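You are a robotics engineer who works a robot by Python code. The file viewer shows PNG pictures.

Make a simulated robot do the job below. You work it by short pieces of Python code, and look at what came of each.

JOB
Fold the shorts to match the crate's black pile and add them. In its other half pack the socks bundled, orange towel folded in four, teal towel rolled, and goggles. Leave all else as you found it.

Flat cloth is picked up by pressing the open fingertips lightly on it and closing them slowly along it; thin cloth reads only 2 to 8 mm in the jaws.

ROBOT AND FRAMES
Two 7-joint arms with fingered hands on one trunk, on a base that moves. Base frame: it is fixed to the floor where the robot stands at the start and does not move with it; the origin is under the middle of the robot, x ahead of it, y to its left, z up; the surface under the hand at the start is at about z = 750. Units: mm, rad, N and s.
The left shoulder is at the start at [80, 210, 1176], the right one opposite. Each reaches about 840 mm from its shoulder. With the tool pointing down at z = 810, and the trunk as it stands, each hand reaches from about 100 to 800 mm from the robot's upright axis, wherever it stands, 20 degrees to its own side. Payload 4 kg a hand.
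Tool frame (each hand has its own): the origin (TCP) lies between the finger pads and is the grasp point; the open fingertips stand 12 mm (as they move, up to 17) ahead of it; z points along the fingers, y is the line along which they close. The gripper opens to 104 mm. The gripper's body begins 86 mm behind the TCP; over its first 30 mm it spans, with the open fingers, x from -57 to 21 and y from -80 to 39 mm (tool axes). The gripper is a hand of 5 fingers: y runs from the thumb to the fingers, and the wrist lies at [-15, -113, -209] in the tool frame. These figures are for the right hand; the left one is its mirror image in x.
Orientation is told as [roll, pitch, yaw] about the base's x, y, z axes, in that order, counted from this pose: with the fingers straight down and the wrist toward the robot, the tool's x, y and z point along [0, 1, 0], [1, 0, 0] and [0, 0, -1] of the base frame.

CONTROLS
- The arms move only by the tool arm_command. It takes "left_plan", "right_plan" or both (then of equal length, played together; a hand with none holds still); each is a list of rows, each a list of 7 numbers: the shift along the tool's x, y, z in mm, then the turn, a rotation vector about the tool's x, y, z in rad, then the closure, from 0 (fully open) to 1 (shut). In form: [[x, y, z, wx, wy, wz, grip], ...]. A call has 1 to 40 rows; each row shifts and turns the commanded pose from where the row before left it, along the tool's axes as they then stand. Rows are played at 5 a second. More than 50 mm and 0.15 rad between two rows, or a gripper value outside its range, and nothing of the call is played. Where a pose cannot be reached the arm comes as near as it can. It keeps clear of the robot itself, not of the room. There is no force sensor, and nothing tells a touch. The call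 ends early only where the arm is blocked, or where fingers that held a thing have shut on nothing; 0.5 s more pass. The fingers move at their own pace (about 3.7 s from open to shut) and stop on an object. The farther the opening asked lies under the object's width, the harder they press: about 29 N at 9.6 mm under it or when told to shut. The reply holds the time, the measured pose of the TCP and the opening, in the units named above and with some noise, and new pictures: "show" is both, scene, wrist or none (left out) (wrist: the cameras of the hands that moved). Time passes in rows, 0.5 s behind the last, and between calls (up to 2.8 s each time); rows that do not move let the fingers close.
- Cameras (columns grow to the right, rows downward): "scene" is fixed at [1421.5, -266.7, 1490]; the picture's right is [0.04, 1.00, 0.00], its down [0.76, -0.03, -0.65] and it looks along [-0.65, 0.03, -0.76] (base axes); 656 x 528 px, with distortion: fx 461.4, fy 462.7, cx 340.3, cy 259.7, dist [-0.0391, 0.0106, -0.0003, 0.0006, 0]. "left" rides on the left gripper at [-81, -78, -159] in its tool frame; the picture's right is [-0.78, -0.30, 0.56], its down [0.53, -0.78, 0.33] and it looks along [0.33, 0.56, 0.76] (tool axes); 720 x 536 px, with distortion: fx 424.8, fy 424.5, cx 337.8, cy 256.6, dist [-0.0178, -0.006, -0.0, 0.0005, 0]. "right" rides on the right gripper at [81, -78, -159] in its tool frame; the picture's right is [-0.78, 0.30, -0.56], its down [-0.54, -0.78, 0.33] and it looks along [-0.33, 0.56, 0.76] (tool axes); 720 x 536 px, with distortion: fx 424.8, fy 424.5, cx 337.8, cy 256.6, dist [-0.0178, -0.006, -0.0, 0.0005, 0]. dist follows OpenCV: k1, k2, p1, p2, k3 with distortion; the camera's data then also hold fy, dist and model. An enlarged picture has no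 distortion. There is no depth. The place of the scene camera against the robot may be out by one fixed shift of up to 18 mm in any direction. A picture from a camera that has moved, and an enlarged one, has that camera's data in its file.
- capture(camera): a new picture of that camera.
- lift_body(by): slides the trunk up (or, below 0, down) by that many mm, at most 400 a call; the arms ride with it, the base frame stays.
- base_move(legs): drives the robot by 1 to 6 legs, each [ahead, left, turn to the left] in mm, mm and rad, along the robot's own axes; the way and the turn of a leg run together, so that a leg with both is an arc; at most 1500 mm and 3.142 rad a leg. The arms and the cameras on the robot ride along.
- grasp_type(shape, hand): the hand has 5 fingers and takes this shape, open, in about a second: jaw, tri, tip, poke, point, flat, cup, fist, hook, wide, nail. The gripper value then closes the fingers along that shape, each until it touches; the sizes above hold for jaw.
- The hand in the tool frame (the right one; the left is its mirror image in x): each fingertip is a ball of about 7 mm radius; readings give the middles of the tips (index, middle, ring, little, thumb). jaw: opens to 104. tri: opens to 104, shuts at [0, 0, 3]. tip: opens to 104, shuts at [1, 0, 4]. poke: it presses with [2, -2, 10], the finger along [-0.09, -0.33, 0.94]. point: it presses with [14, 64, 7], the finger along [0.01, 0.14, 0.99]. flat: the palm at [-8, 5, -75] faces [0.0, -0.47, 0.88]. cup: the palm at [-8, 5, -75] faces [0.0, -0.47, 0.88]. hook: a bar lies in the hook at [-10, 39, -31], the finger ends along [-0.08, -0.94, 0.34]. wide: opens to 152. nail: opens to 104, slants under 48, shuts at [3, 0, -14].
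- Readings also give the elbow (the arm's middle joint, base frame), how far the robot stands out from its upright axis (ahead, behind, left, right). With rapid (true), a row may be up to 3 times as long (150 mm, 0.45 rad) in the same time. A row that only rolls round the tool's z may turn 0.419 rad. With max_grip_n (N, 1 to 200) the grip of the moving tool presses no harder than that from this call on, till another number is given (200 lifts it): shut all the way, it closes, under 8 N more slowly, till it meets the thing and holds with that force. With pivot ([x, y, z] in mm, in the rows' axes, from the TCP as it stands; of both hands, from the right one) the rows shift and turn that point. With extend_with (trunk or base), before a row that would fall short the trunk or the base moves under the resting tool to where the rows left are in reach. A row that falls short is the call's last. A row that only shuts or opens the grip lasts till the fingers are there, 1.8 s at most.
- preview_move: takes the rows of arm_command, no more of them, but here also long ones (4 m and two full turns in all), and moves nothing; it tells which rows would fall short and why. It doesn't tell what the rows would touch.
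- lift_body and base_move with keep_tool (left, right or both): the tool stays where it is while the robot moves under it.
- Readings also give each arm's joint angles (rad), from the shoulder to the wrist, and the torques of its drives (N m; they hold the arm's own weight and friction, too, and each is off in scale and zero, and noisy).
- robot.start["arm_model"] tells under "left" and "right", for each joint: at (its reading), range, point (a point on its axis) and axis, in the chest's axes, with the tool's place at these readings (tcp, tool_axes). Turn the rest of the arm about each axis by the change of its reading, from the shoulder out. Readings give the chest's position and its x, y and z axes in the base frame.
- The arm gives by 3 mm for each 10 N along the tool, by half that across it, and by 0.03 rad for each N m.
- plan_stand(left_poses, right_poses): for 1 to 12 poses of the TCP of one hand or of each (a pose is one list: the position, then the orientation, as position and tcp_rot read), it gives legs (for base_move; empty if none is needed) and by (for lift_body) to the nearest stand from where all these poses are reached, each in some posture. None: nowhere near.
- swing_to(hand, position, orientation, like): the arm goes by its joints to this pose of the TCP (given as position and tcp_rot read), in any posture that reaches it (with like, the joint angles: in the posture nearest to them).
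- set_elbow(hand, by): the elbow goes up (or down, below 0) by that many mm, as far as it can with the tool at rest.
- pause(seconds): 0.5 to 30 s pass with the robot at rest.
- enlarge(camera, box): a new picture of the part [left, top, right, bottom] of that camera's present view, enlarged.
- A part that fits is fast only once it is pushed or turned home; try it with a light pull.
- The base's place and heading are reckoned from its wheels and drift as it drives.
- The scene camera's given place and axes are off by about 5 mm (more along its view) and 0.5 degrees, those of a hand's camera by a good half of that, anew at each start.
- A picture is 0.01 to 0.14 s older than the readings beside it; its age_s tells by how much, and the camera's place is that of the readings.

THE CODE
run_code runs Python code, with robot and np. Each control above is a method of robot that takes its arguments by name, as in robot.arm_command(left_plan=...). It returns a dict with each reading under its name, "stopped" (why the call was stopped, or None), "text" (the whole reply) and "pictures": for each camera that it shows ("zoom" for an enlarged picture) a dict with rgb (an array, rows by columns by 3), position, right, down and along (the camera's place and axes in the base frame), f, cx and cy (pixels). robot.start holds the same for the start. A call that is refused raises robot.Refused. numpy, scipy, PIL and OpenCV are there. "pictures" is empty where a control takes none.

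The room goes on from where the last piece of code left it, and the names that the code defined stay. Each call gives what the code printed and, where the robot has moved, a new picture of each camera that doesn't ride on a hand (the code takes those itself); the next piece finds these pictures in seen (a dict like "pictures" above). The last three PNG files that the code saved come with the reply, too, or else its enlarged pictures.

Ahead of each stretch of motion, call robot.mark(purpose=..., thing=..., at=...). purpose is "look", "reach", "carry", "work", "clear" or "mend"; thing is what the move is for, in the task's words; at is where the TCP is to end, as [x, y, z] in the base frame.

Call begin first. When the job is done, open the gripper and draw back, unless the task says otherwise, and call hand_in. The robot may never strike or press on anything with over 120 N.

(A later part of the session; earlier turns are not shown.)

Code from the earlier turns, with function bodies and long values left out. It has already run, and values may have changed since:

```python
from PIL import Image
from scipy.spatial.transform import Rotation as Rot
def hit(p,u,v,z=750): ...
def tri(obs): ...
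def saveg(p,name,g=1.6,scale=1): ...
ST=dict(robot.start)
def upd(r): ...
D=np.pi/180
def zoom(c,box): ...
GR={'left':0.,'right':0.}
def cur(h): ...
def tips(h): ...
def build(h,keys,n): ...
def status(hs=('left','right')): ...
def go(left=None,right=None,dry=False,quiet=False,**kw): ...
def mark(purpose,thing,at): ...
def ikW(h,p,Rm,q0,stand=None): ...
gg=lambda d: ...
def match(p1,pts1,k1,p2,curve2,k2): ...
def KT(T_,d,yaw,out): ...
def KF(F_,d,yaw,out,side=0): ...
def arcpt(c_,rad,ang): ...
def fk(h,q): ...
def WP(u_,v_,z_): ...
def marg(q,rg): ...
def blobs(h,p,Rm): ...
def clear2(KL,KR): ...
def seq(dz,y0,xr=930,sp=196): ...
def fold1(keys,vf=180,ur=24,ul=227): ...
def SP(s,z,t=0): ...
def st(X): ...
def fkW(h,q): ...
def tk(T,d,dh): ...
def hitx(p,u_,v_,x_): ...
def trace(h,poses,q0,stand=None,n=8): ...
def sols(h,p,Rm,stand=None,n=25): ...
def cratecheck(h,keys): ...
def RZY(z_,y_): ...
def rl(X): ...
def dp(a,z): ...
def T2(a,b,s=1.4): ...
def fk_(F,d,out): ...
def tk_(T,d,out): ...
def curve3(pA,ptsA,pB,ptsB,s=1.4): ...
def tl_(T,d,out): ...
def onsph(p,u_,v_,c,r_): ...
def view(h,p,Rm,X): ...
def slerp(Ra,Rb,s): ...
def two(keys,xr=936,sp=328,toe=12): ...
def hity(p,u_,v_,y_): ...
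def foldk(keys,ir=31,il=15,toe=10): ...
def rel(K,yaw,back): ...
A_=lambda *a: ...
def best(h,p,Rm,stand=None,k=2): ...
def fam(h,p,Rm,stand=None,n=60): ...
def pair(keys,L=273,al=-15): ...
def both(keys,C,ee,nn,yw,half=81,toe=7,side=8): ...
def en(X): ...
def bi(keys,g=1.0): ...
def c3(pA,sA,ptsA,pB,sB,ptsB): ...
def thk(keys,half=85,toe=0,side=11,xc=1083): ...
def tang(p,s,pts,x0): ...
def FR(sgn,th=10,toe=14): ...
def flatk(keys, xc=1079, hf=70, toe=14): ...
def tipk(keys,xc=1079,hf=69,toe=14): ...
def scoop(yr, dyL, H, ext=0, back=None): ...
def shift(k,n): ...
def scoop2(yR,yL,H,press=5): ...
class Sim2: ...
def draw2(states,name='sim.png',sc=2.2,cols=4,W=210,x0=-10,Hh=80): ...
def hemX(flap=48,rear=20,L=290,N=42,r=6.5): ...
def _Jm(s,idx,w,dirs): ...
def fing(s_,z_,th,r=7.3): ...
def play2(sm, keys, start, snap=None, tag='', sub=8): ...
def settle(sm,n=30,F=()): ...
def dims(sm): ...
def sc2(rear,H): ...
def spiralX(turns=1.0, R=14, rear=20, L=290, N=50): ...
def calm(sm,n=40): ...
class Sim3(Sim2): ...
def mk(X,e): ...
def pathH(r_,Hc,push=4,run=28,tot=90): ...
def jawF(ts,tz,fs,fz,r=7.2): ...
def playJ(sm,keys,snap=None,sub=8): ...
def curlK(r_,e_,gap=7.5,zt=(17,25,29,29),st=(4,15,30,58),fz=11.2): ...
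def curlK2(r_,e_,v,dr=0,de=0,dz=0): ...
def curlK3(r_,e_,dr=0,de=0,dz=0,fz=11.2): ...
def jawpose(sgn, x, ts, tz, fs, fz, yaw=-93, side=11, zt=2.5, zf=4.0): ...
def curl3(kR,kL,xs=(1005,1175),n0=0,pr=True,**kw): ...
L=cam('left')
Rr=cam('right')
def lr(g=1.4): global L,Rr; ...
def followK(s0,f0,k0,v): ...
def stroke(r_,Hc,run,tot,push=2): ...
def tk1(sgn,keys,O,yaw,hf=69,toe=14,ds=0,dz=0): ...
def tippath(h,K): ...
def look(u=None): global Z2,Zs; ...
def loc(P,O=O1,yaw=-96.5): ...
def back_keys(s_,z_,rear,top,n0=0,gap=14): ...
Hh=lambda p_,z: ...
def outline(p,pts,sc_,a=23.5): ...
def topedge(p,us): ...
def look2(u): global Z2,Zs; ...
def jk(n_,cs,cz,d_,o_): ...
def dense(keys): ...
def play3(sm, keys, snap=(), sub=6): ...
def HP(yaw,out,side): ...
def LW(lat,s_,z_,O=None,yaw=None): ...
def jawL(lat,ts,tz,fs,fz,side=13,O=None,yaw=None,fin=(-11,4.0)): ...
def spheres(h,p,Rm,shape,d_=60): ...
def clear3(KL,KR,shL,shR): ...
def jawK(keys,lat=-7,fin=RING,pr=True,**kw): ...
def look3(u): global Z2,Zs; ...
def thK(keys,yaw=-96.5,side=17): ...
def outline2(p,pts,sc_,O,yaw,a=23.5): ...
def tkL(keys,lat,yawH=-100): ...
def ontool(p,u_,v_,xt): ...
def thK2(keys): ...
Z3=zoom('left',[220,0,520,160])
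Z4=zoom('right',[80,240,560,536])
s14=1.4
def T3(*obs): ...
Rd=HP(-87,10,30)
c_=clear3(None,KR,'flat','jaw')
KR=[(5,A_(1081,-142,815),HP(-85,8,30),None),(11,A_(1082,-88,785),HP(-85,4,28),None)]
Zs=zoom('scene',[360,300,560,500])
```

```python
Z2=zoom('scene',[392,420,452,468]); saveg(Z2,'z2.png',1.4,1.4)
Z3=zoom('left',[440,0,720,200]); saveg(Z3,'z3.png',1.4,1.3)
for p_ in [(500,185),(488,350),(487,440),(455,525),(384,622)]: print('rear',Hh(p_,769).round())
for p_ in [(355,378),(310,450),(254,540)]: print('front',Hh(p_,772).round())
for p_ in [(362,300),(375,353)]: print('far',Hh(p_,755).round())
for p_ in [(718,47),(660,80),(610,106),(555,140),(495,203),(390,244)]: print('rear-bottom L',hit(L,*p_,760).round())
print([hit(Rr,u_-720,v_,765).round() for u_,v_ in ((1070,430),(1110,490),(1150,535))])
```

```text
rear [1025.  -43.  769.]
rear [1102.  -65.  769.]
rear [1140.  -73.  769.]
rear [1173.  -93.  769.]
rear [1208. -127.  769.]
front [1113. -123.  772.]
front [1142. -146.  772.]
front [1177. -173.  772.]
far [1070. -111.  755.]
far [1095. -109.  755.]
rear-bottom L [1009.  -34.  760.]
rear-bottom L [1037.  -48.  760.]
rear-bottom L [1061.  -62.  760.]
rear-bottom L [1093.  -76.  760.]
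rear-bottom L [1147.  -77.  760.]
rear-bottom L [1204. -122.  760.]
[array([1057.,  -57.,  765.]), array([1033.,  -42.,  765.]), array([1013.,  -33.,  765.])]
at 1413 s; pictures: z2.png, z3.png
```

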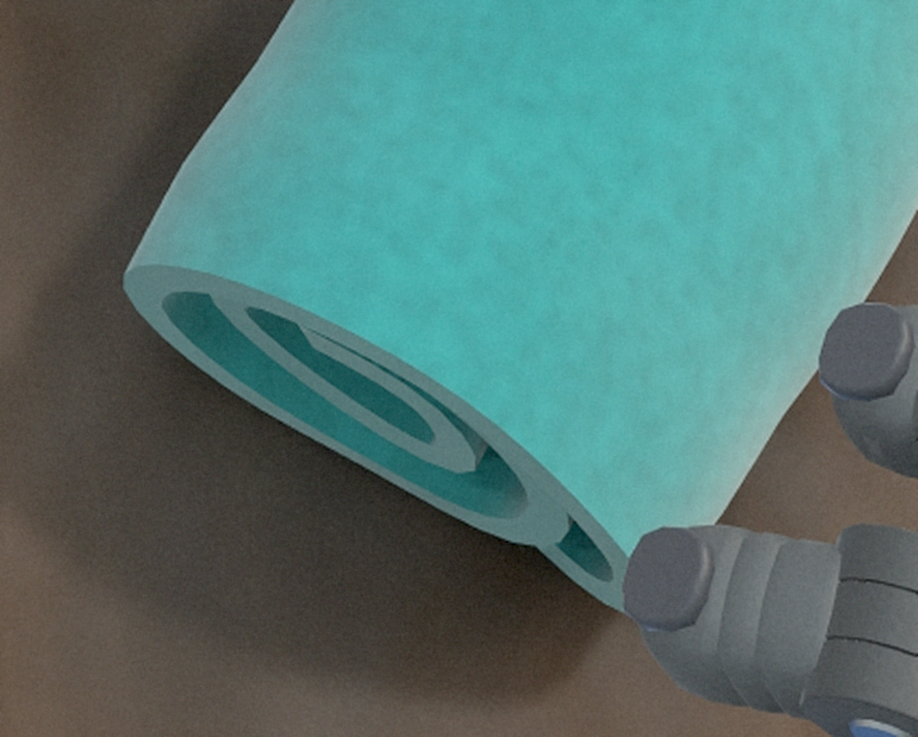

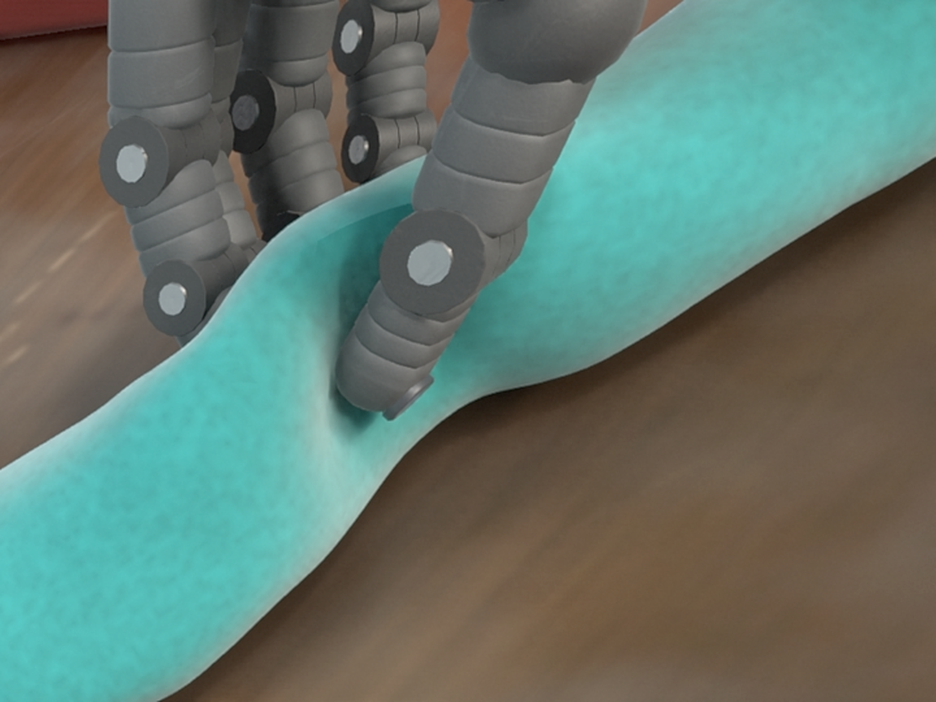

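```python
p0=cur('right')[0]; f3=A_(np.cos(-114*D),np.sin(-114*D),0)
p1=p0+f3*16+A_(0,0,-7)
KR=[(5,p1,HP(-103,-4,26),None)]
O2=(1083.5,-71.0); yw2=-114
KL=tkL([(5,-15,75,14)],150,yawH=-103)
go(left=KL,right=KR,quiet=True)
KR=[(1,p1,HP(-103,-4,26),gg(40)),(8,p1+f3*5+A_(0,0,-4),HP(-106,2,24),gg(72))]
KL=tkL([(8,-22,14,20)],92,yawH=-106)
c_=clear3(KL,KR,'flat','jaw'); print(c_); go(left=KL,right=KR,dry=True); print(tippath('left',KL).round().tolist())
assert min(c_[0])>=2 and min(c_[1])>=8
go(left=KL,right=KR,max_grip_n=200); print([ (loc(t_,O2,yw2).tolist(),round(t_[2]-750,1)) for t_ in tips('right')])
def look4(u):
    global Zs,Z2
    Zs=zoom('scene',[350,300,540,490]); saveg(Zs,'z.png',1.4,1.5)
    Z2=zoom('scene',[u,420,u+80,480]); saveg(Z2,'z2.png',1.4,1.1); lr()
look4(380)
```

```text
([104, 97, 91, 86, 80, 74, 67, 61], [104, 103, 103, 102, 101, 100, 99, 97])
left max step 9.3 rot 0.015
right max step 1.6 rot 0.017
every row is in reach
left fingertips at the last pose, as now bent (base frame): [[1189.0, -54.0, 769.0], [1205.0, -74.0, 764.0], [1228.0, -77.0, 765.0], [1259.0, -65.0, 772.0], [1186.0, -4.0, 788.0]]
right fingertips at the last pose, as now bent (base frame): [[1105.0, -108.0, 774.0], [1090.0, -106.0, 768.0], [1075.0, -98.0, 763.0], [1058.0, -95.0, 769.0], [1106.0, -81.0, 773.0]]
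left model: max err 0.2 lowest elbow [1438.  296. 1124.] last elbow [1438.  296. 1124.] q [ 1.16  1.66 -2.34  1.81 -0.32  0.05  1.86]
right model: max err 0.1 lowest elbow [696.  43. 954.] last elbow [711.  40. 955.] q [ 0.13  1.13 -1.56  1.49  0.36 -1.36  2.01]
[[1220.0, -116.0, 817.0], [1214.0, -112.0, 810.0], [1208.0, -108.0, 802.0], [1202.0, -104.0, 795.0], [1195.0, -101.0, 787.0], [1189.0, -97.0, 779.0], [1183.0, -93.0, 772.0], [1176.0, -89.0, 764.0]]
left at [1214.9    7.7  729.7] off [ 0.8  1.2 -0.5] rot off [ 0.3  0.1 -0.2] open 0.0 elbow [1435.  298. 1126.] q [ 1.18  1.67 -2.34  1.82 -0.31  0.06  1.84] tq [0.48, 9.11, 4.52, 1.37, -0.06, -0.14, -0.04]
   tips [[-12.6, 95.6, -25.1], [11.1, 106.3, -19.9], [33.3, 97.7, -24.1], [55.5, 75.1, -36.5], [-40.3, 55.0, -46.7]] low z [762.3 756.7 757.7 764.8 780.1]
right at [1074.7 -105.2  774.8] off [1.3 2.  0.8] rot off [ 0.4 -0.4  0.5] open 56.5 elbow [709.  40. 953.] q [ 0.13  1.13 -1.56  1.5   0.36 -1.36  2.  ] tq [0.04, 11.88, 6.63, 3.01, -0.66, 0.16, 0.01]
   tips [[6.7, 35.6, 4.3], [-11.1, 36.2, 3.6], [-27.6, 36.2, -0.6], [-42.8, 38.1, -12.5], [-0.3, -36.6, 3.1]] low z [767.6 760.9 757.9 762.6 763.9]
t 1417.4 chest z 1082.1
[([18.9, 68.9], np.float64(24.6)), ([2.7, 72.1], np.float64(17.9)), ([-13.9, 74.6], np.float64(14.9)), ([-32.2, 79.1], np.float64(19.6)), ([1.5, -1.5], np.float64(20.9))]
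at 1417 s; pictures: scene, z.png, z2.png, lr.png
```

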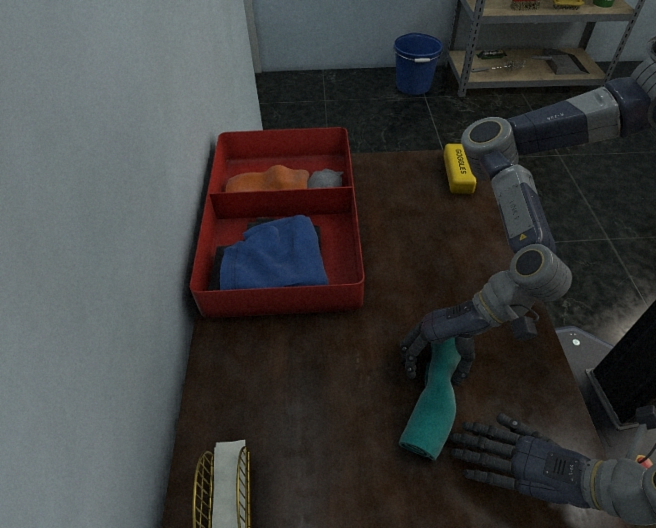

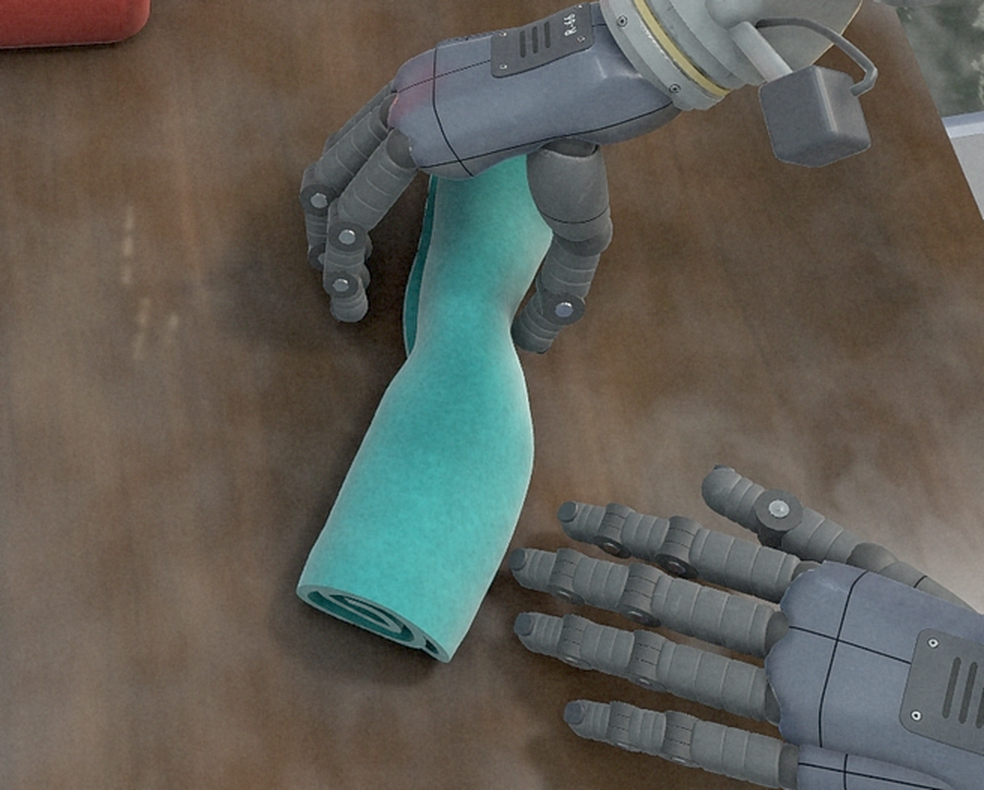

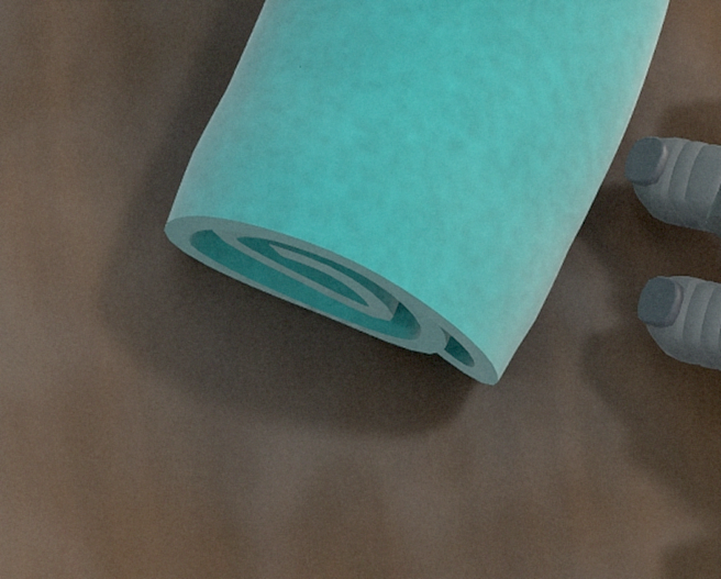

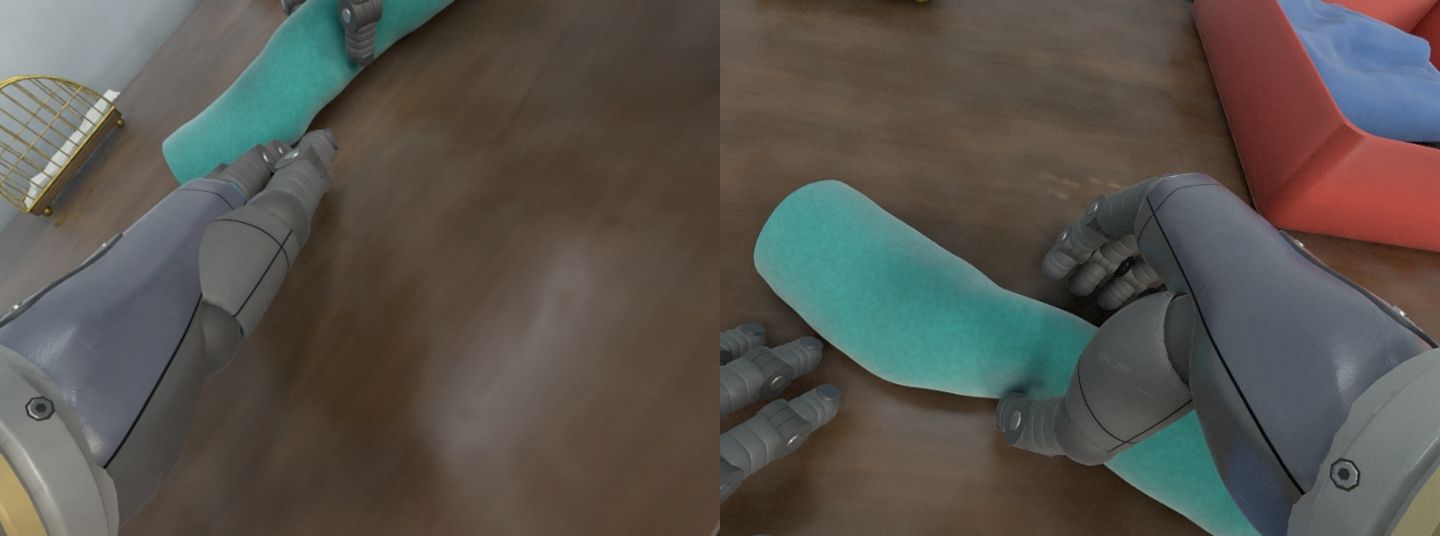

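```python
for p_ in [(551,237),(512,320),(530,400),(533,460),(515,530),(480,610),(447,661)]: print('rear',loc(Hh(p_,769),O2,yw2),Hh(p_,769).round())
for p_ in [(436,180),(425,270),(414,345),(385,395),(345,485),(297,590)]: print('front',loc(Hh(p_,772),O2,yw2),Hh(p_,772).round())
for p_ in [(428,180),(415,255),(403,320)]: print('far',loc(Hh(p_,755),O2,yw2),Hh(p_,755).round())
print([loc(hit(L,*p_,760),O2,yw2).tolist() for p_ in [(452,3),(400,37),(345,85),(312,122)]])
print([loc(hit(Rr,u_-720,v_,768),O2,yw2).tolist() for u_,v_ in ((1110,467),(1160,500),(1215,533))])
print(outline2(L,topedge(L,[180,200,220,240,260,280]),22,O2,yw2,a=28))
```

```text
rear [-43.5  -1.1] [1044.  -52.  769.]
rear [-0.8  5.8] [1080.  -76.  769.]
rear [29.9 -8.2] [1114.  -76.  769.]
rear [ 53.4 -14.5] [1138.  -79.  769.]
rear [ 82.4 -14. ] [1165.  -92.  769.]
rear [115.9  -8.6] [1193. -110.  769.]
rear [137.7  -1.7] [1210. -125.  769.]
front [-50.6  50.1] [1017.  -96.  772.]
front [-8. 44.] [1058. -108.  772.]
front [25.6 39.9] [1091. -118.  772.]
front [50.1 45.2] [1111. -133.  772.]
front [90.4 50. ] [1146. -153.  772.]
front [134.5  55.6] [1184. -176.  772.]
far [-59.9  53.4] [1007.  -95.  755.]
far [-22.8  49.6] [1043. -107.  755.]
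far [ 7.9 46.7] [1072. -117.  755.]
[[-50.9, -6.0], [-20.0, 0.4], [20.1, -3.2], [47.3, -12.8]]
[[-41.1, -0.9], [-64.3, -2.7], [-88.8, -3.5]]
[(115, 40.9), (100, 39.3), (83, 39.1), (66, 40.9), (49, 42.7), (31, 47.5)]
at 1417 s; pictures: none, as the robot has not moved
```

```python
def tkR(keys,lat,yawH=-112):
    K=[]
    for n_,s_,z_,th in keys:
        Rm=Rot.from_euler('z',(yawH+90)*D).as_matrix()@FR(1,th,14); K.append((n_,LW(lat,s_,z_,O2,yw2)-Rm@A_(-11,106,-19.3)-A_(1.2,1.4,0),Rm,0.0))
    return K
p0,R0_=cur('right')
KL=tkL([(4,-19,8.6,20)],84,yawH=-110)
KR=[(3,None,None,None),(7,p0+A_(-3,3,36),R0_,gg(92)),(11,p0+A_(-40,38,66),HP(-100,18,10),gg(112))]
c_=clear3(KL,KR,'flat','jaw'); print(c_); go(left=KL,right=KR,dry=True)
assert min(c_[0])>=2 and min(c_[1])>=8
mark('reach','teal towel',LW(-58,-12,8,O2,yw2))
go(left=KL,right=KR,quiet=True); upd(robot.grasp_type(shape='flat',hand='right')); GR['right']=0.0
status(); look4(380)
```

```text
([59, 57, 55, 54, 56, 61, 66, 69, 75, 85, 99], [97, 97, 97, 96, 95, 94, 93, 92, 93, 97, 105])
left max step 2.2 rot 0.017
right max step 19.3 rot 0.093
every row is in reach
left fingertips at the last pose, as now bent (base frame): [[1182.0, -53.0, 764.0], [1196.0, -74.0, 759.0], [1219.0, -78.0, 760.0], [1251.0, -69.0, 766.0], [1182.0, -2.0, 782.0]]
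right fingertips at the last pose, as now bent (base frame): [[1062.0, -94.0, 849.0], [1045.0, -93.0, 846.0], [1028.0, -90.0, 847.0], [1011.0, -88.0, 856.0], [1066.0, -24.0, 827.0]]
left model: max err 0.1 lowest elbow [1438.  293. 1116.] last elbow [1438.  293. 1116.] q [ 1.15  1.64 -2.32  1.76 -0.33  0.12  1.81]
right model: max err 0.2 lowest elbow [711.  41. 954.] last elbow [ 725.   22. 1002.] q [ 0.08  1.29 -1.65  1.73  0.33 -1.74  1.93]
left at [1213.2    5.1  723.7] off [ 1.1  1.  -1.1] rot off [ 0.1 -0.  -0.1] open 0.0 elbow [1436.  296. 1116.] q [ 1.17  1.64 -2.32  1.77 -0.34  0.13  1.8 ] tq [0.28, 9.82, 4.56, 1.14, 0.03, -0.15, -0.04]
   tips [[-12.6, 95.6, -25.1], [11.1, 106.3, -19.9], [33.3, 97.7, -24.1], [55.5, 75.1, -36.5], [-40.3, 55.0, -46.7]] low z [756.5 751.  752.  759.1 774.1]
right at [1033.6  -68.4  841.4] off [0.1 0.7 1.4] rot off [ 0.4 -0.7  0.4] open 0.0 elbow [ 721.   21. 1005.] q [ 0.08  1.3  -1.65  1.75  0.34 -1.74  1.94] tq [0.14, 10.2, 5.67, 1.86, -0.88, -0.21, 0.05]
   tips [[10.8, 92.9, -19.7], [-11.1, 101.8, -15.2], [-31.1, 92.4, -18.4], [-53.3, 71.6, -31.3], [46.2, 53.1, -45.5]] low z [882.7 877.3 873.9 875.9 901.1]
t 1421.0 chest z 1082.9
at 1421 s; pictures: scene, z.png, z2.png, lr.png
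```

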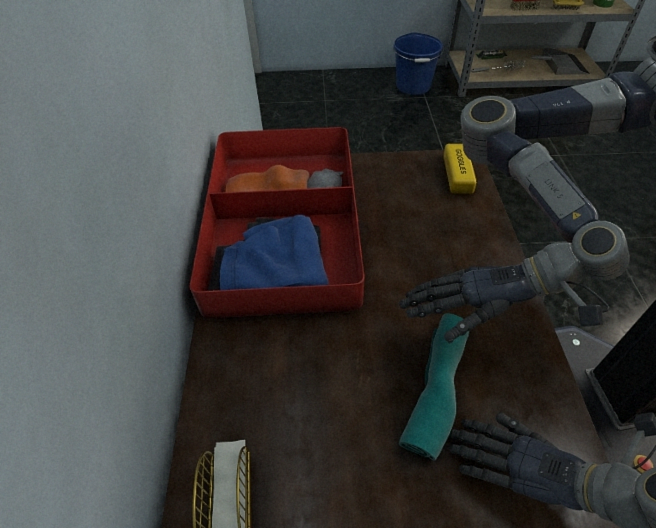

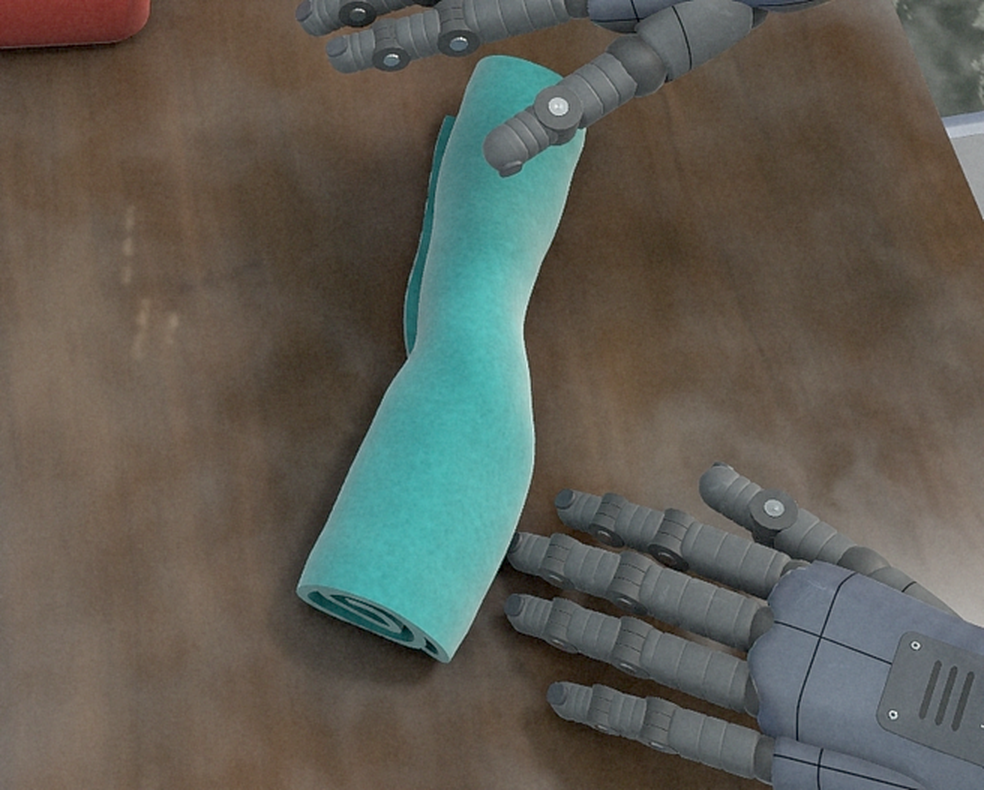

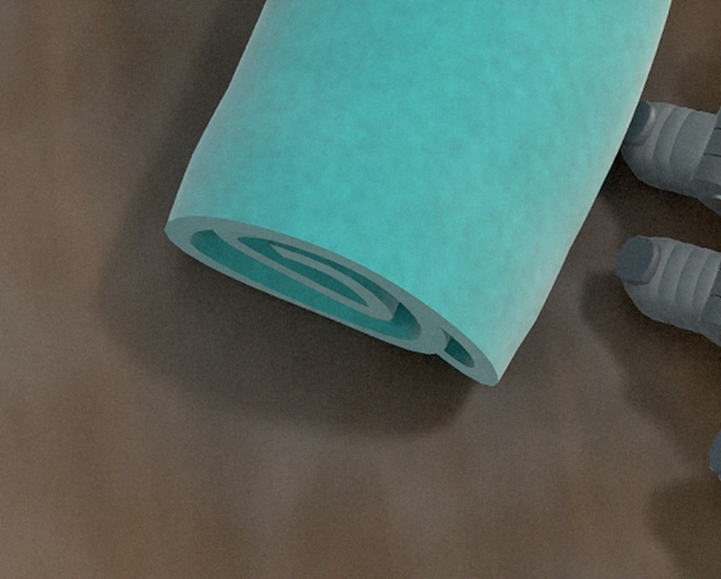

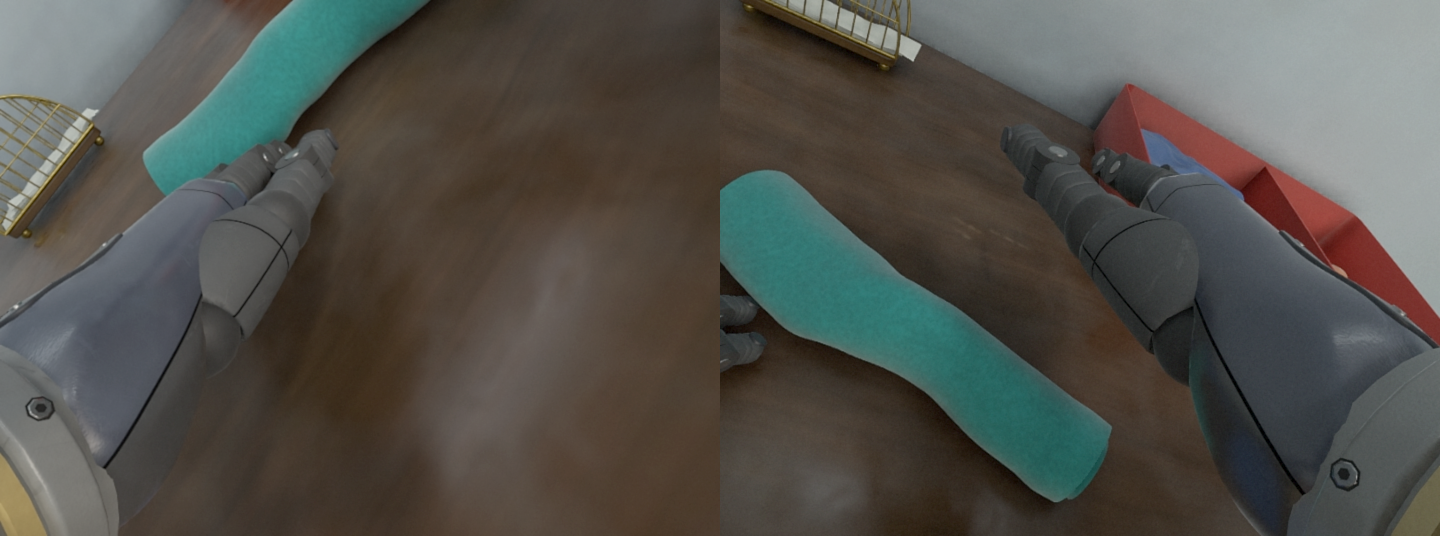

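```python
def lift_keys(r_,n0=0,top=37,run=40):
    return [(n0+2,r_-2,8.3,20),(n0+5,r_+7,19,19),(n0+8,r_+20,30,17),(n0+11,r_-2+run,top,14)]
rR,rL=-2.5,-13.5
KR=tkR([(8,rR-4,62,14),(11,rR-17,30,19),(14,rR-12,8.5,20)]+lift_keys(rR,14,38,42),-52,yawH=-102)
KL=[(14,None,None,None)]+tkL(lift_keys(rL,14,37,50),84,yawH=-110)
c_=clear3(KL,KR,'flat','flat'); print(c_); print(clear2(KL,KR)); go(left=KL,right=KR,dry=True); print(tippath('right',KR).round().tolist())
q_=np.array(ST['right_joint angles']); qs=[]
for p_,Rm in build('right',KR,25)[1]: q_,e_,el=ikW('right',p_,Rm,q_); qs.append(round(q_[5],2))
print(qs)
```

```text
([88, 75, 64, 57, 52, 49, 47, 46, 45, 43, 42, 40, 40, 39, 40, 40, 40, 40, 40, 40, 40, 40, 41, 41, 41], [101, 114, 129, 142, 155, 167, 177, 186, 192, 197, 199, 198, 196, 194, 189, 184, 180, 178, 175, 171, 167, 162, 156, 149, 142])
[(88, 212), (75, 202), (64, 194), (57, 188), (52, 184), (49, 181), (47, 178), (46, 176), (45, 174), (43, 173), (42, 171), (40, 171), (40, 171), (39, 171), (40, 171), (40, 171), (40, 171), (40, 171), (40, 171), (40, 171), (40, 171), (40, 171), (41, 171), (41, 170), (41, 170)]
left max step 12.0 rot 0.017
right max step 24.0 rot 0.029
every row is in reach
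left fingertips at the last pose, as now bent (base frame): [[1162.0, -102.0, 791.0], [1176.0, -123.0, 787.0], [1199.0, -127.0, 787.0], [1231.0, -118.0, 792.0], [1162.0, -50.0, 804.0]]
right fingertips at the last pose, as now bent (base frame): [[1068.0, -61.0, 787.0], [1047.0, -72.0, 783.0], [1026.0, -63.0, 782.0], [1003.0, -41.0, 788.0], [1099.0, -14.0, 804.0]]
left model: max err 0.2 lowest elbow [1434.  272. 1097.] last elbow [1434.  272. 1097.] q [ 1.08  1.58 -2.23  1.69 -0.32  0.1   1.81]
right model: max err 0.3 lowest elbow [765.  48. 943.] last elbow [739.  35. 966.] q [ 0.03  1.15 -1.89  1.78  0.24 -1.72  2.02]
[[1007.0, -140.0, 879.0], [1011.0, -121.0, 869.0], [1016.0, -103.0, 859.0], [1020.0, -88.0, 849.0], [1024.0, -74.0, 840.0], [1029.0, -63.0, 830.0], [1033.0, -53.0, 821.0], [1037.0, -45.0, 812.0], [1040.0, -39.0, 801.0], [1042.0, -35.0, 790.0], [1043.0, -33.0, 780.0], [1042.0, -34.0, 771.0], [1042.0, -36.0, 763.0], [1041.0, -38.0, 758.0], [1039.0, -42.0, 758.0], [1037.0, -47.0, 758.0], [1035.0, -50.0, 761.0], [1034.0, -53.0, 765.0], [1033.0, -55.0, 769.0], [1031.0, -59.0, 773.0], [1030.0, -63.0, 777.0], [1028.0, -67.0, 780.0], [1025.0, -72.0, 783.0], [1023.0, -79.0, 786.0], [1020.0, -86.0, 788.0]]
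[np.float64(-1.78), np.float64(-1.81), np.float64(-1.84), np.float64(-1.86), np.float64(-1.87), np.float64(-1.88), np.float64(-1.88), np.float64(-1.87), np.float64(-1.86), np.float64(-1.84), np.float64(-1.82), np.float64(-1.79), np.float64(-1.77), np.float64(-1.75), np.float64(-1.74), np.float64(-1.73), np.float64(-1.73), np.float64(-1.73), np.float64(-1.73), np.float64(-1.74), np.float64(-1.74), np.float64(-1.74), np.float64(-1.73), np.float64(-1.73), np.float64(-1.72)]
at 1421 s; pictures: scene
```

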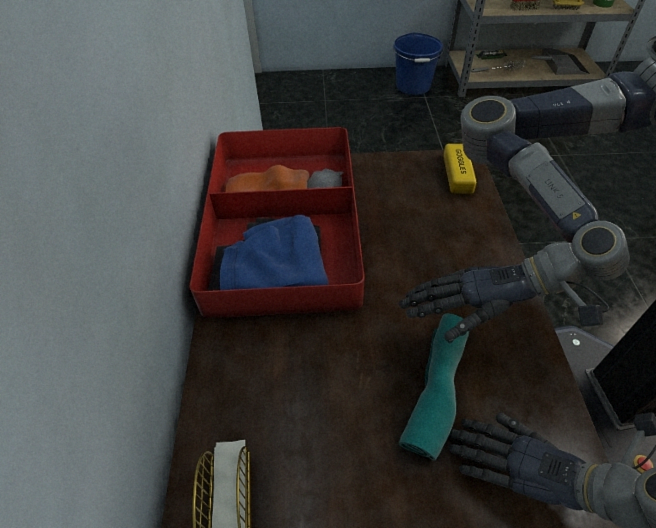

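```python
mark('work','teal towel',KR[-1][1])
go(left=KL,right=KR); look4(355)
```

```text
left at [1189.5  -47.6  741.9] off [ 0.5  1.  -0.8] rot off [ 0.1 -0.  -0.2] open 0.0 elbow [1433.  275. 1097.] q [ 1.09  1.58 -2.23  1.7  -0.31  0.11  1.79] tq [0.6, 9.31, 5.38, 1.82, -0.07, -0.05, -0.02]
   tips [[-12.6, 95.6, -25.1], [11.1, 106.3, -19.9], [33.3, 97.7, -24.1], [55.5, 75.1, -36.5], [-40.3, 55.0, -46.7]] low z [783.6 779.8 780.4 785.5 796.1]
right at [1030.    13.8  744.6] off [-0.4  1.1  0.9] rot off [ 0.6 -0.4  0.6] open 0.0 elbow [733.  36. 964.] q [ 0.04  1.14 -1.88  1.8   0.24 -1.71  2.01] tq [-0.01, 9.32, 5.53, 3.68, -0.81, -0.68, 0.05]
   tips [[11.2, 98.3, -26.1], [-11.3, 106.5, -19.1], [-33.6, 97.8, -23.6], [-54.5, 72.6, -33.1], [39.4, 57.2, -47.2]] low z [787.1 780.8 781.6 783.4 799.6]
t 1426.5 chest z 1083.3
at 1427 s; pictures: scene, z.png, z2.png, lr.png
```

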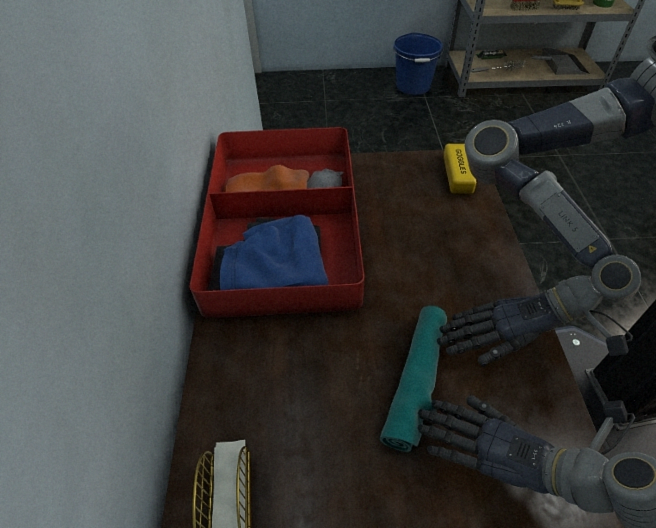

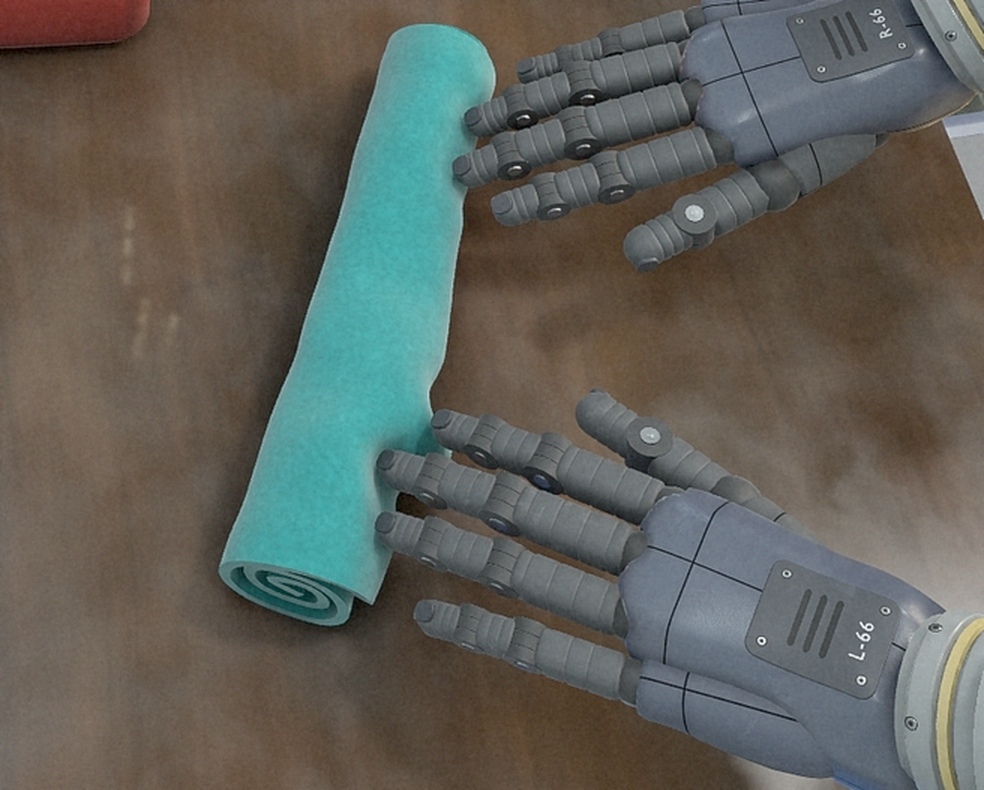

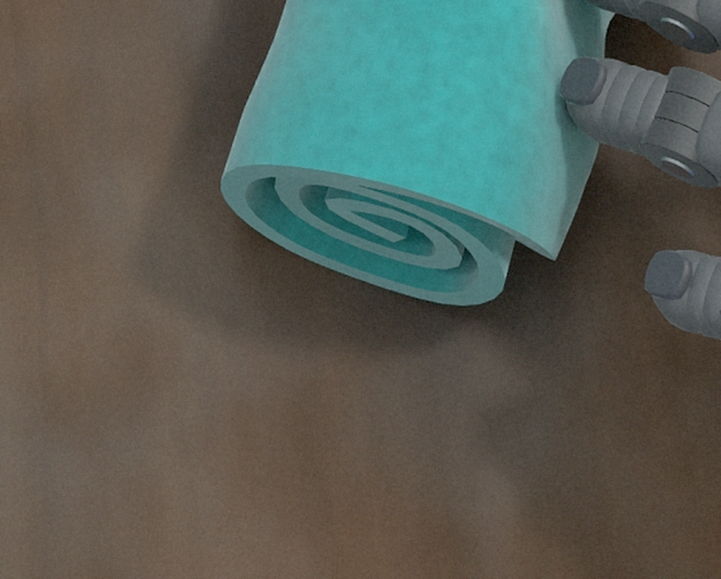

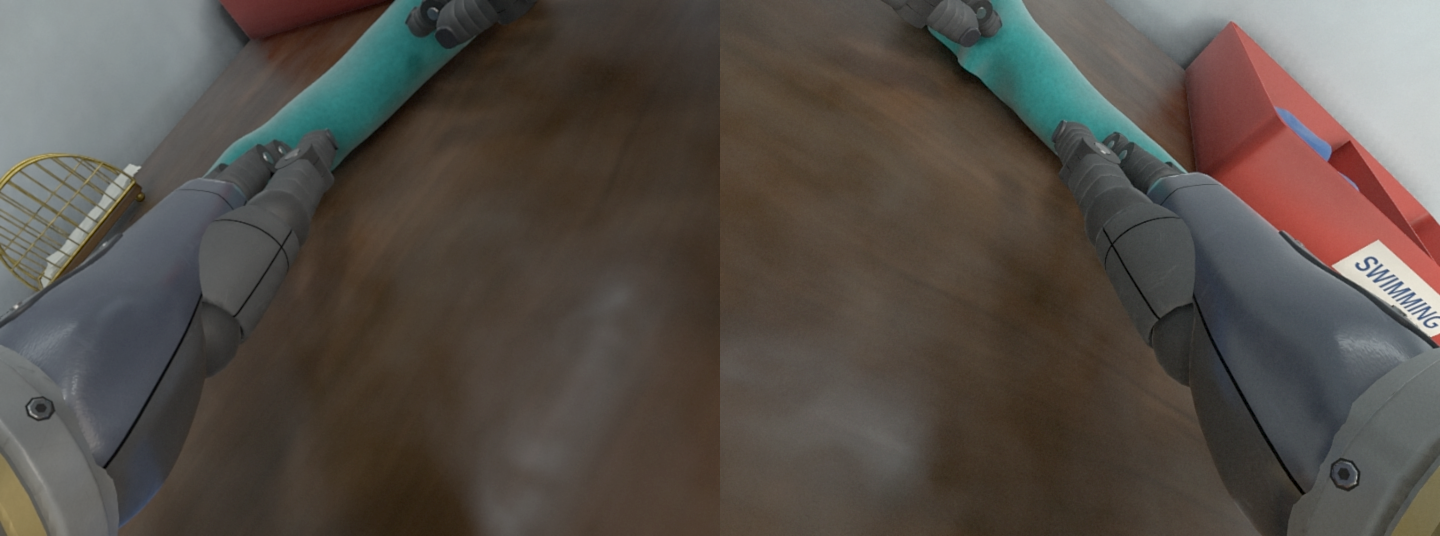

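```python
for p_ in [(496,78),(464,210),(450,310),(442,365),(372,603),(350,615)]: print('rear',loc(Hh(p_,770),O2,yw2),Hh(p_,770).round())
for p_ in [(390,38),(360,140),(330,250),(298,355),(258,460),(220,572)]: print('front',loc(Hh(p_,772),O2,yw2),Hh(p_,772).round())
print(outline2(L,topedge(L,[260,280,300,320,340,360,380]),60,O2,yw2,a=24))
Z3=zoom('left',[300,0,540,180]); Z4=zoom('right',[170,0,410,180])
ims=[np.asarray(z_['rgb']) for z_ in (Z3,Z4)]; Image.fromarray((255*(np.hstack(ims)/255.)**(1/1.7)).astype(np.uint8)).save('z3.png')
```

```text
rear [-111.7   38. ] [966. -60. 770.]
rear [-42.1  35.6] [1031.  -86.  770.]
rear [ 4.5 30.2] [1075. -100.  770.]
rear [28.8 27.4] [1099. -108.  770.]
rear [128.2  28.8] [1189. -149.  770.]
rear [135.3  35.1] [1193. -158.  770.]
front [-113.9   87.1] [ 944. -104.  772.]
front [-57.8  85.4] [ 996. -125.  772.]
front [-2.6 82.8] [1047. -146.  772.]
front [46.5 81.7] [1093. -165.  772.]
front [93.1 83.6] [1135. -185.  772.]
front [138.6  83.8] [1176. -204.  772.]
[(65, 43.0), (50, 42.1), (34, 41.7), (19, 40.9), (4, 41.0), (-12, 42.6), (-28, 44.1)]
at 1427 s; pictures: z3.png
```

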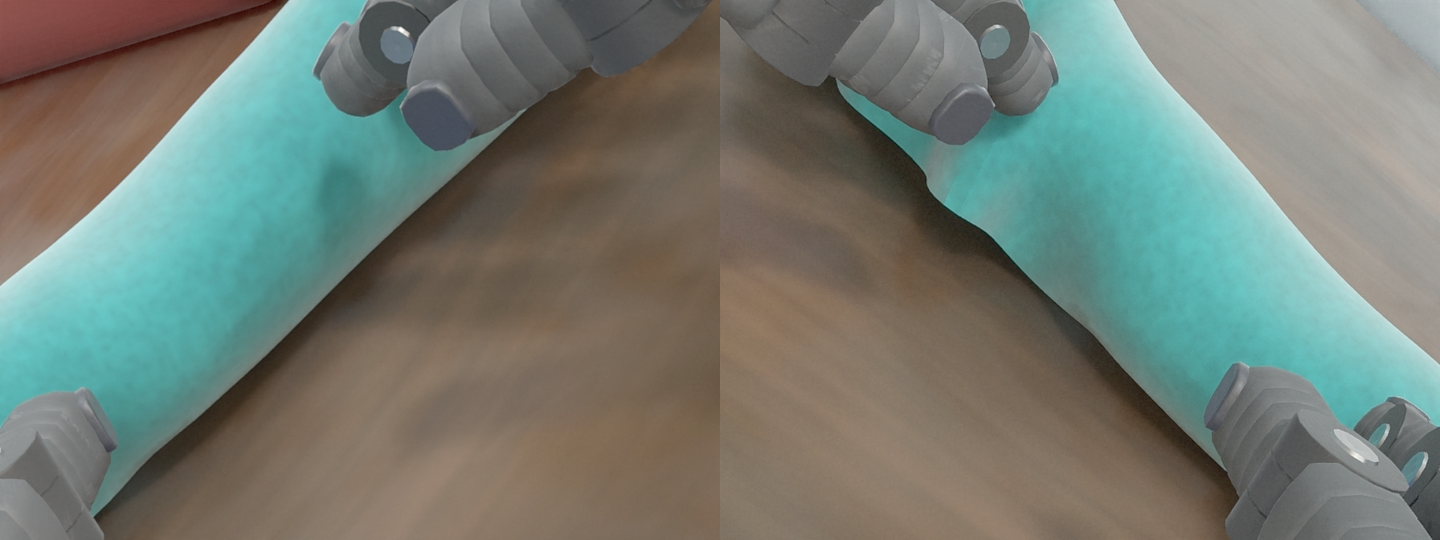

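```python
KR=tkR([(3,rR+53,43,12),(6,rR+68,46,10)],-52,yawH=-102)
KL=tkL([(6,rL+60,39,13)],84,yawH=-110)
mark('work','teal towel',KR[-1][1])
go(left=KL,right=KR,quiet=True); look4(345)
for p_ in []: pass
```

```text
at 1428 s; pictures: scene, z.png, z2.png, lr.png
```

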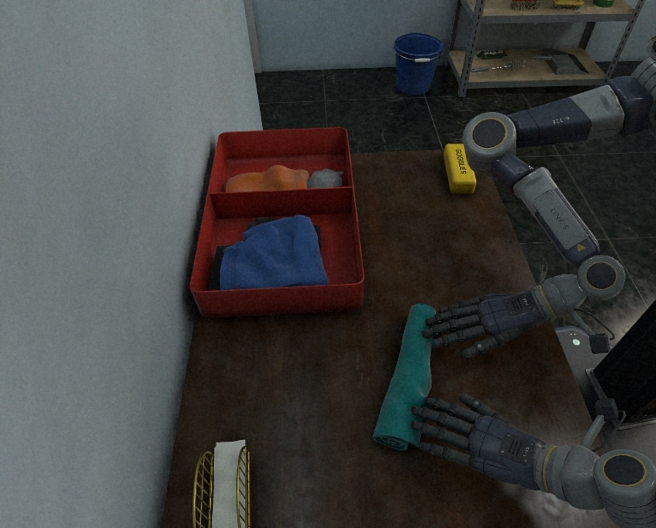

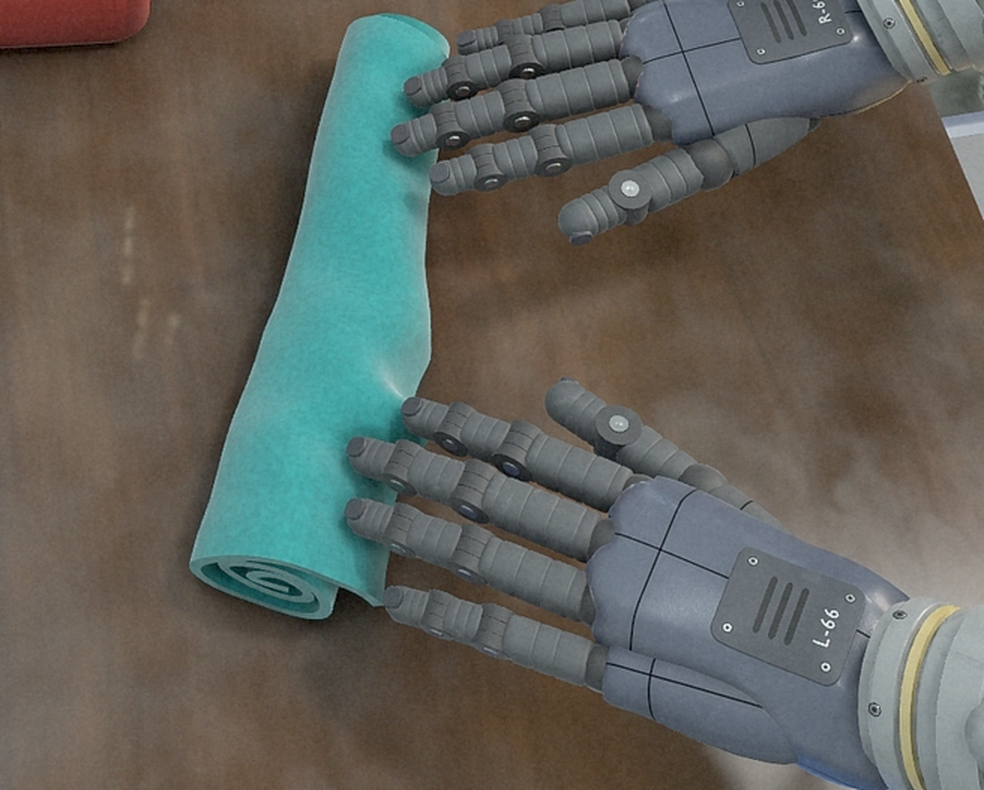

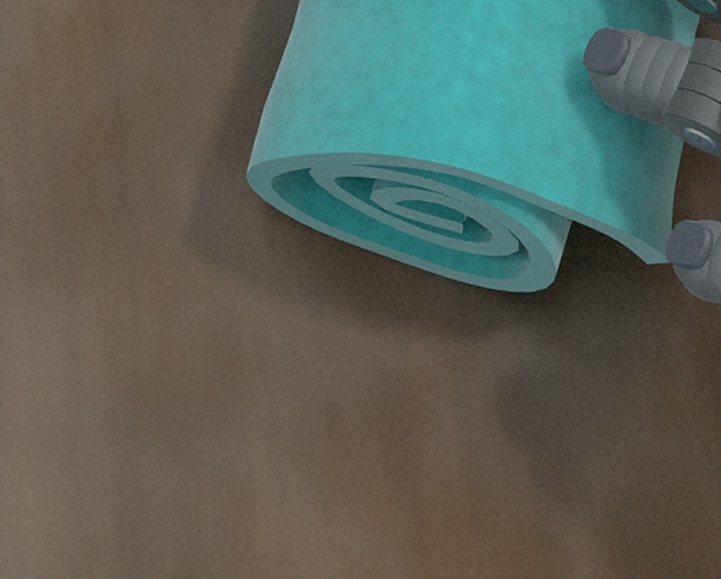

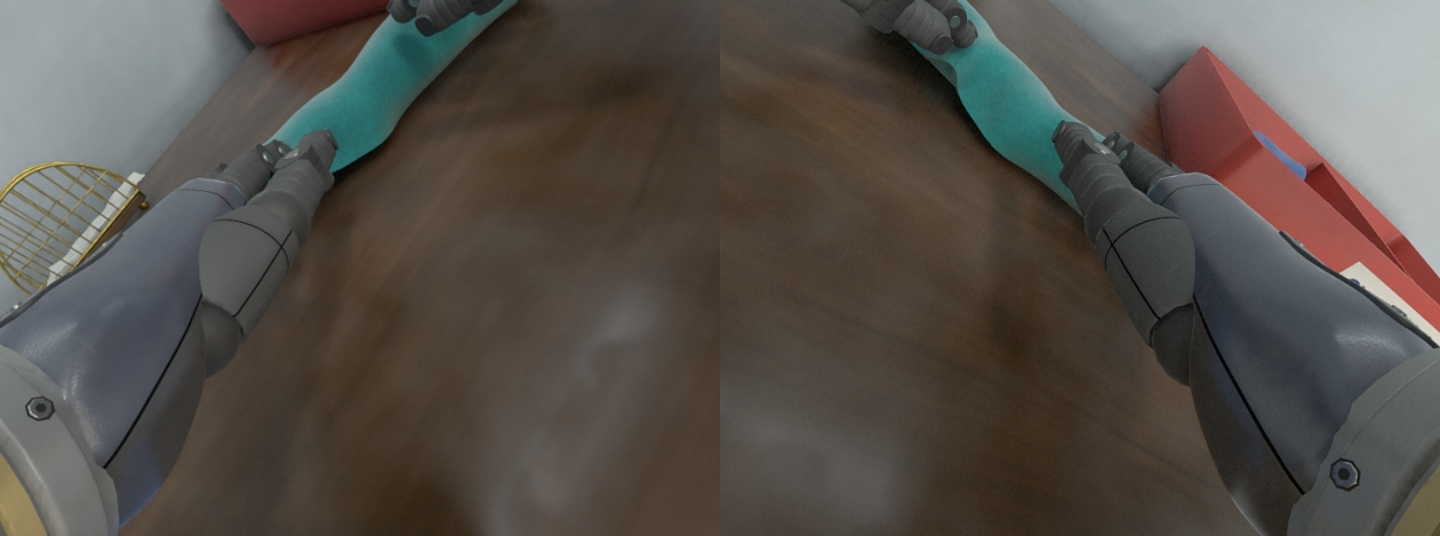

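```python
for p_ in [(449,50),(428,220),(430,310),(429,358),(385,580)]: print('rear/skirt',loc(Hh(p_,762),O2,yw2),Hh(p_,762).round())
for p_ in [(348,28),(320,130),(296,235),(268,325),(230,430),(190,565)]: print('front',loc(Hh(p_,772),O2,yw2),Hh(p_,772).round())
p0,R0_=cur('right'); Rh=HP(-108,14,22); hov=LW(8,66,92,O2,yw2)
KR=[(3,p0+A_(0,0,24),slerp(R0_,Rh,0.08),0.0),(11,hov,Rh,0.0)]
c_=clear3(None,KR,'flat','flat'); print(c_); go(right=KR,dry=True); print(tippath('right',KR).round().tolist())
assert min(c_[0])>=5 and min(c_[1])>=8
mark('reach','teal towel',LW(8,72,20,O2,yw2))
go(right=KR,quiet=True); upd(robot.grasp_type(shape='jaw',hand='right')); GR['right']=0.0
status(['right']); look4(345)
```

```text
rear/skirt [-124.3   61.1] [945. -76. 762.]
rear/skirt [-36.7  48.6] [1030. -100.  762.]
rear/skirt [ 3.2 37.6] [1071. -107.  762.]
rear/skirt [23.7 32.8] [1092. -111.  762.]
rear/skirt [115.5  26.3] [1178. -142.  762.]
front [-112.2  106.1] [ 938. -122.  772.]
front [-56.4 102.8] [ 990. -142.  772.]
front [-4.1 97.8] [1040. -159.  772.]
front [38.6 96.6] [1079. -175.  772.]
front [85.7 97.2] [1122. -195.  772.]
front [140.2  94.9] [1173. -215.  772.]
([43, 44, 45, 48, 50, 52, 56, 64, 76, 92, 104], [113, 113, 113, 110, 105, 96, 86, 76, 68, 64, 61])
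right max step 28.2 rot 0.047
every row is in reach
right fingertips at the last pose, as now bent (base frame): [[1070.0, -208.0, 893.0], [1049.0, -214.0, 880.0], [1029.0, -201.0, 875.0], [1014.0, -172.0, 869.0], [1100.0, -168.0, 913.0]]
right model: max err 0.3 lowest elbow [725.  31. 976.] last elbow [724.  23. 999.] q [ 0.08  1.28 -1.58  1.52  0.32 -1.51  2.01]
[[1007.0, -111.0, 804.0], [1006.0, -111.0, 811.0], [1005.0, -111.0, 819.0], [1001.0, -113.0, 827.0], [1000.0, -119.0, 835.0], [999.0, -129.0, 842.0], [1000.0, -143.0, 850.0], [1003.0, -159.0, 858.0], [1006.0, -179.0, 865.0], [1011.0, -200.0, 873.0], [1017.0, -224.0, 881.0]]
right at [1064.3 -133.8  841.8] off [ 0.3  0.8 -0.2] rot off [ 0.1 -0.4  0.4] open 97.5 elbow [721.  23. 996.] q [ 0.08  1.28 -1.57  1.53  0.32 -1.51  2.02] tq [0.43, 11.97, 6.47, 2.26, -0.82, 0.01, -0.01]
   tips [[5.4, 59.6, 2.3], [-9.9, 60.2, 3.2], [-28.3, 64.7, -1.4], [-45.7, 60.4, -22.6], [9.6, -52.4, 4.2]] low z [849.  842.6 841.  852.6 822.1]
t 1432.3 chest z 1082.7
at 1432 s; pictures: scene, z.png, z2.png, lr.png
```

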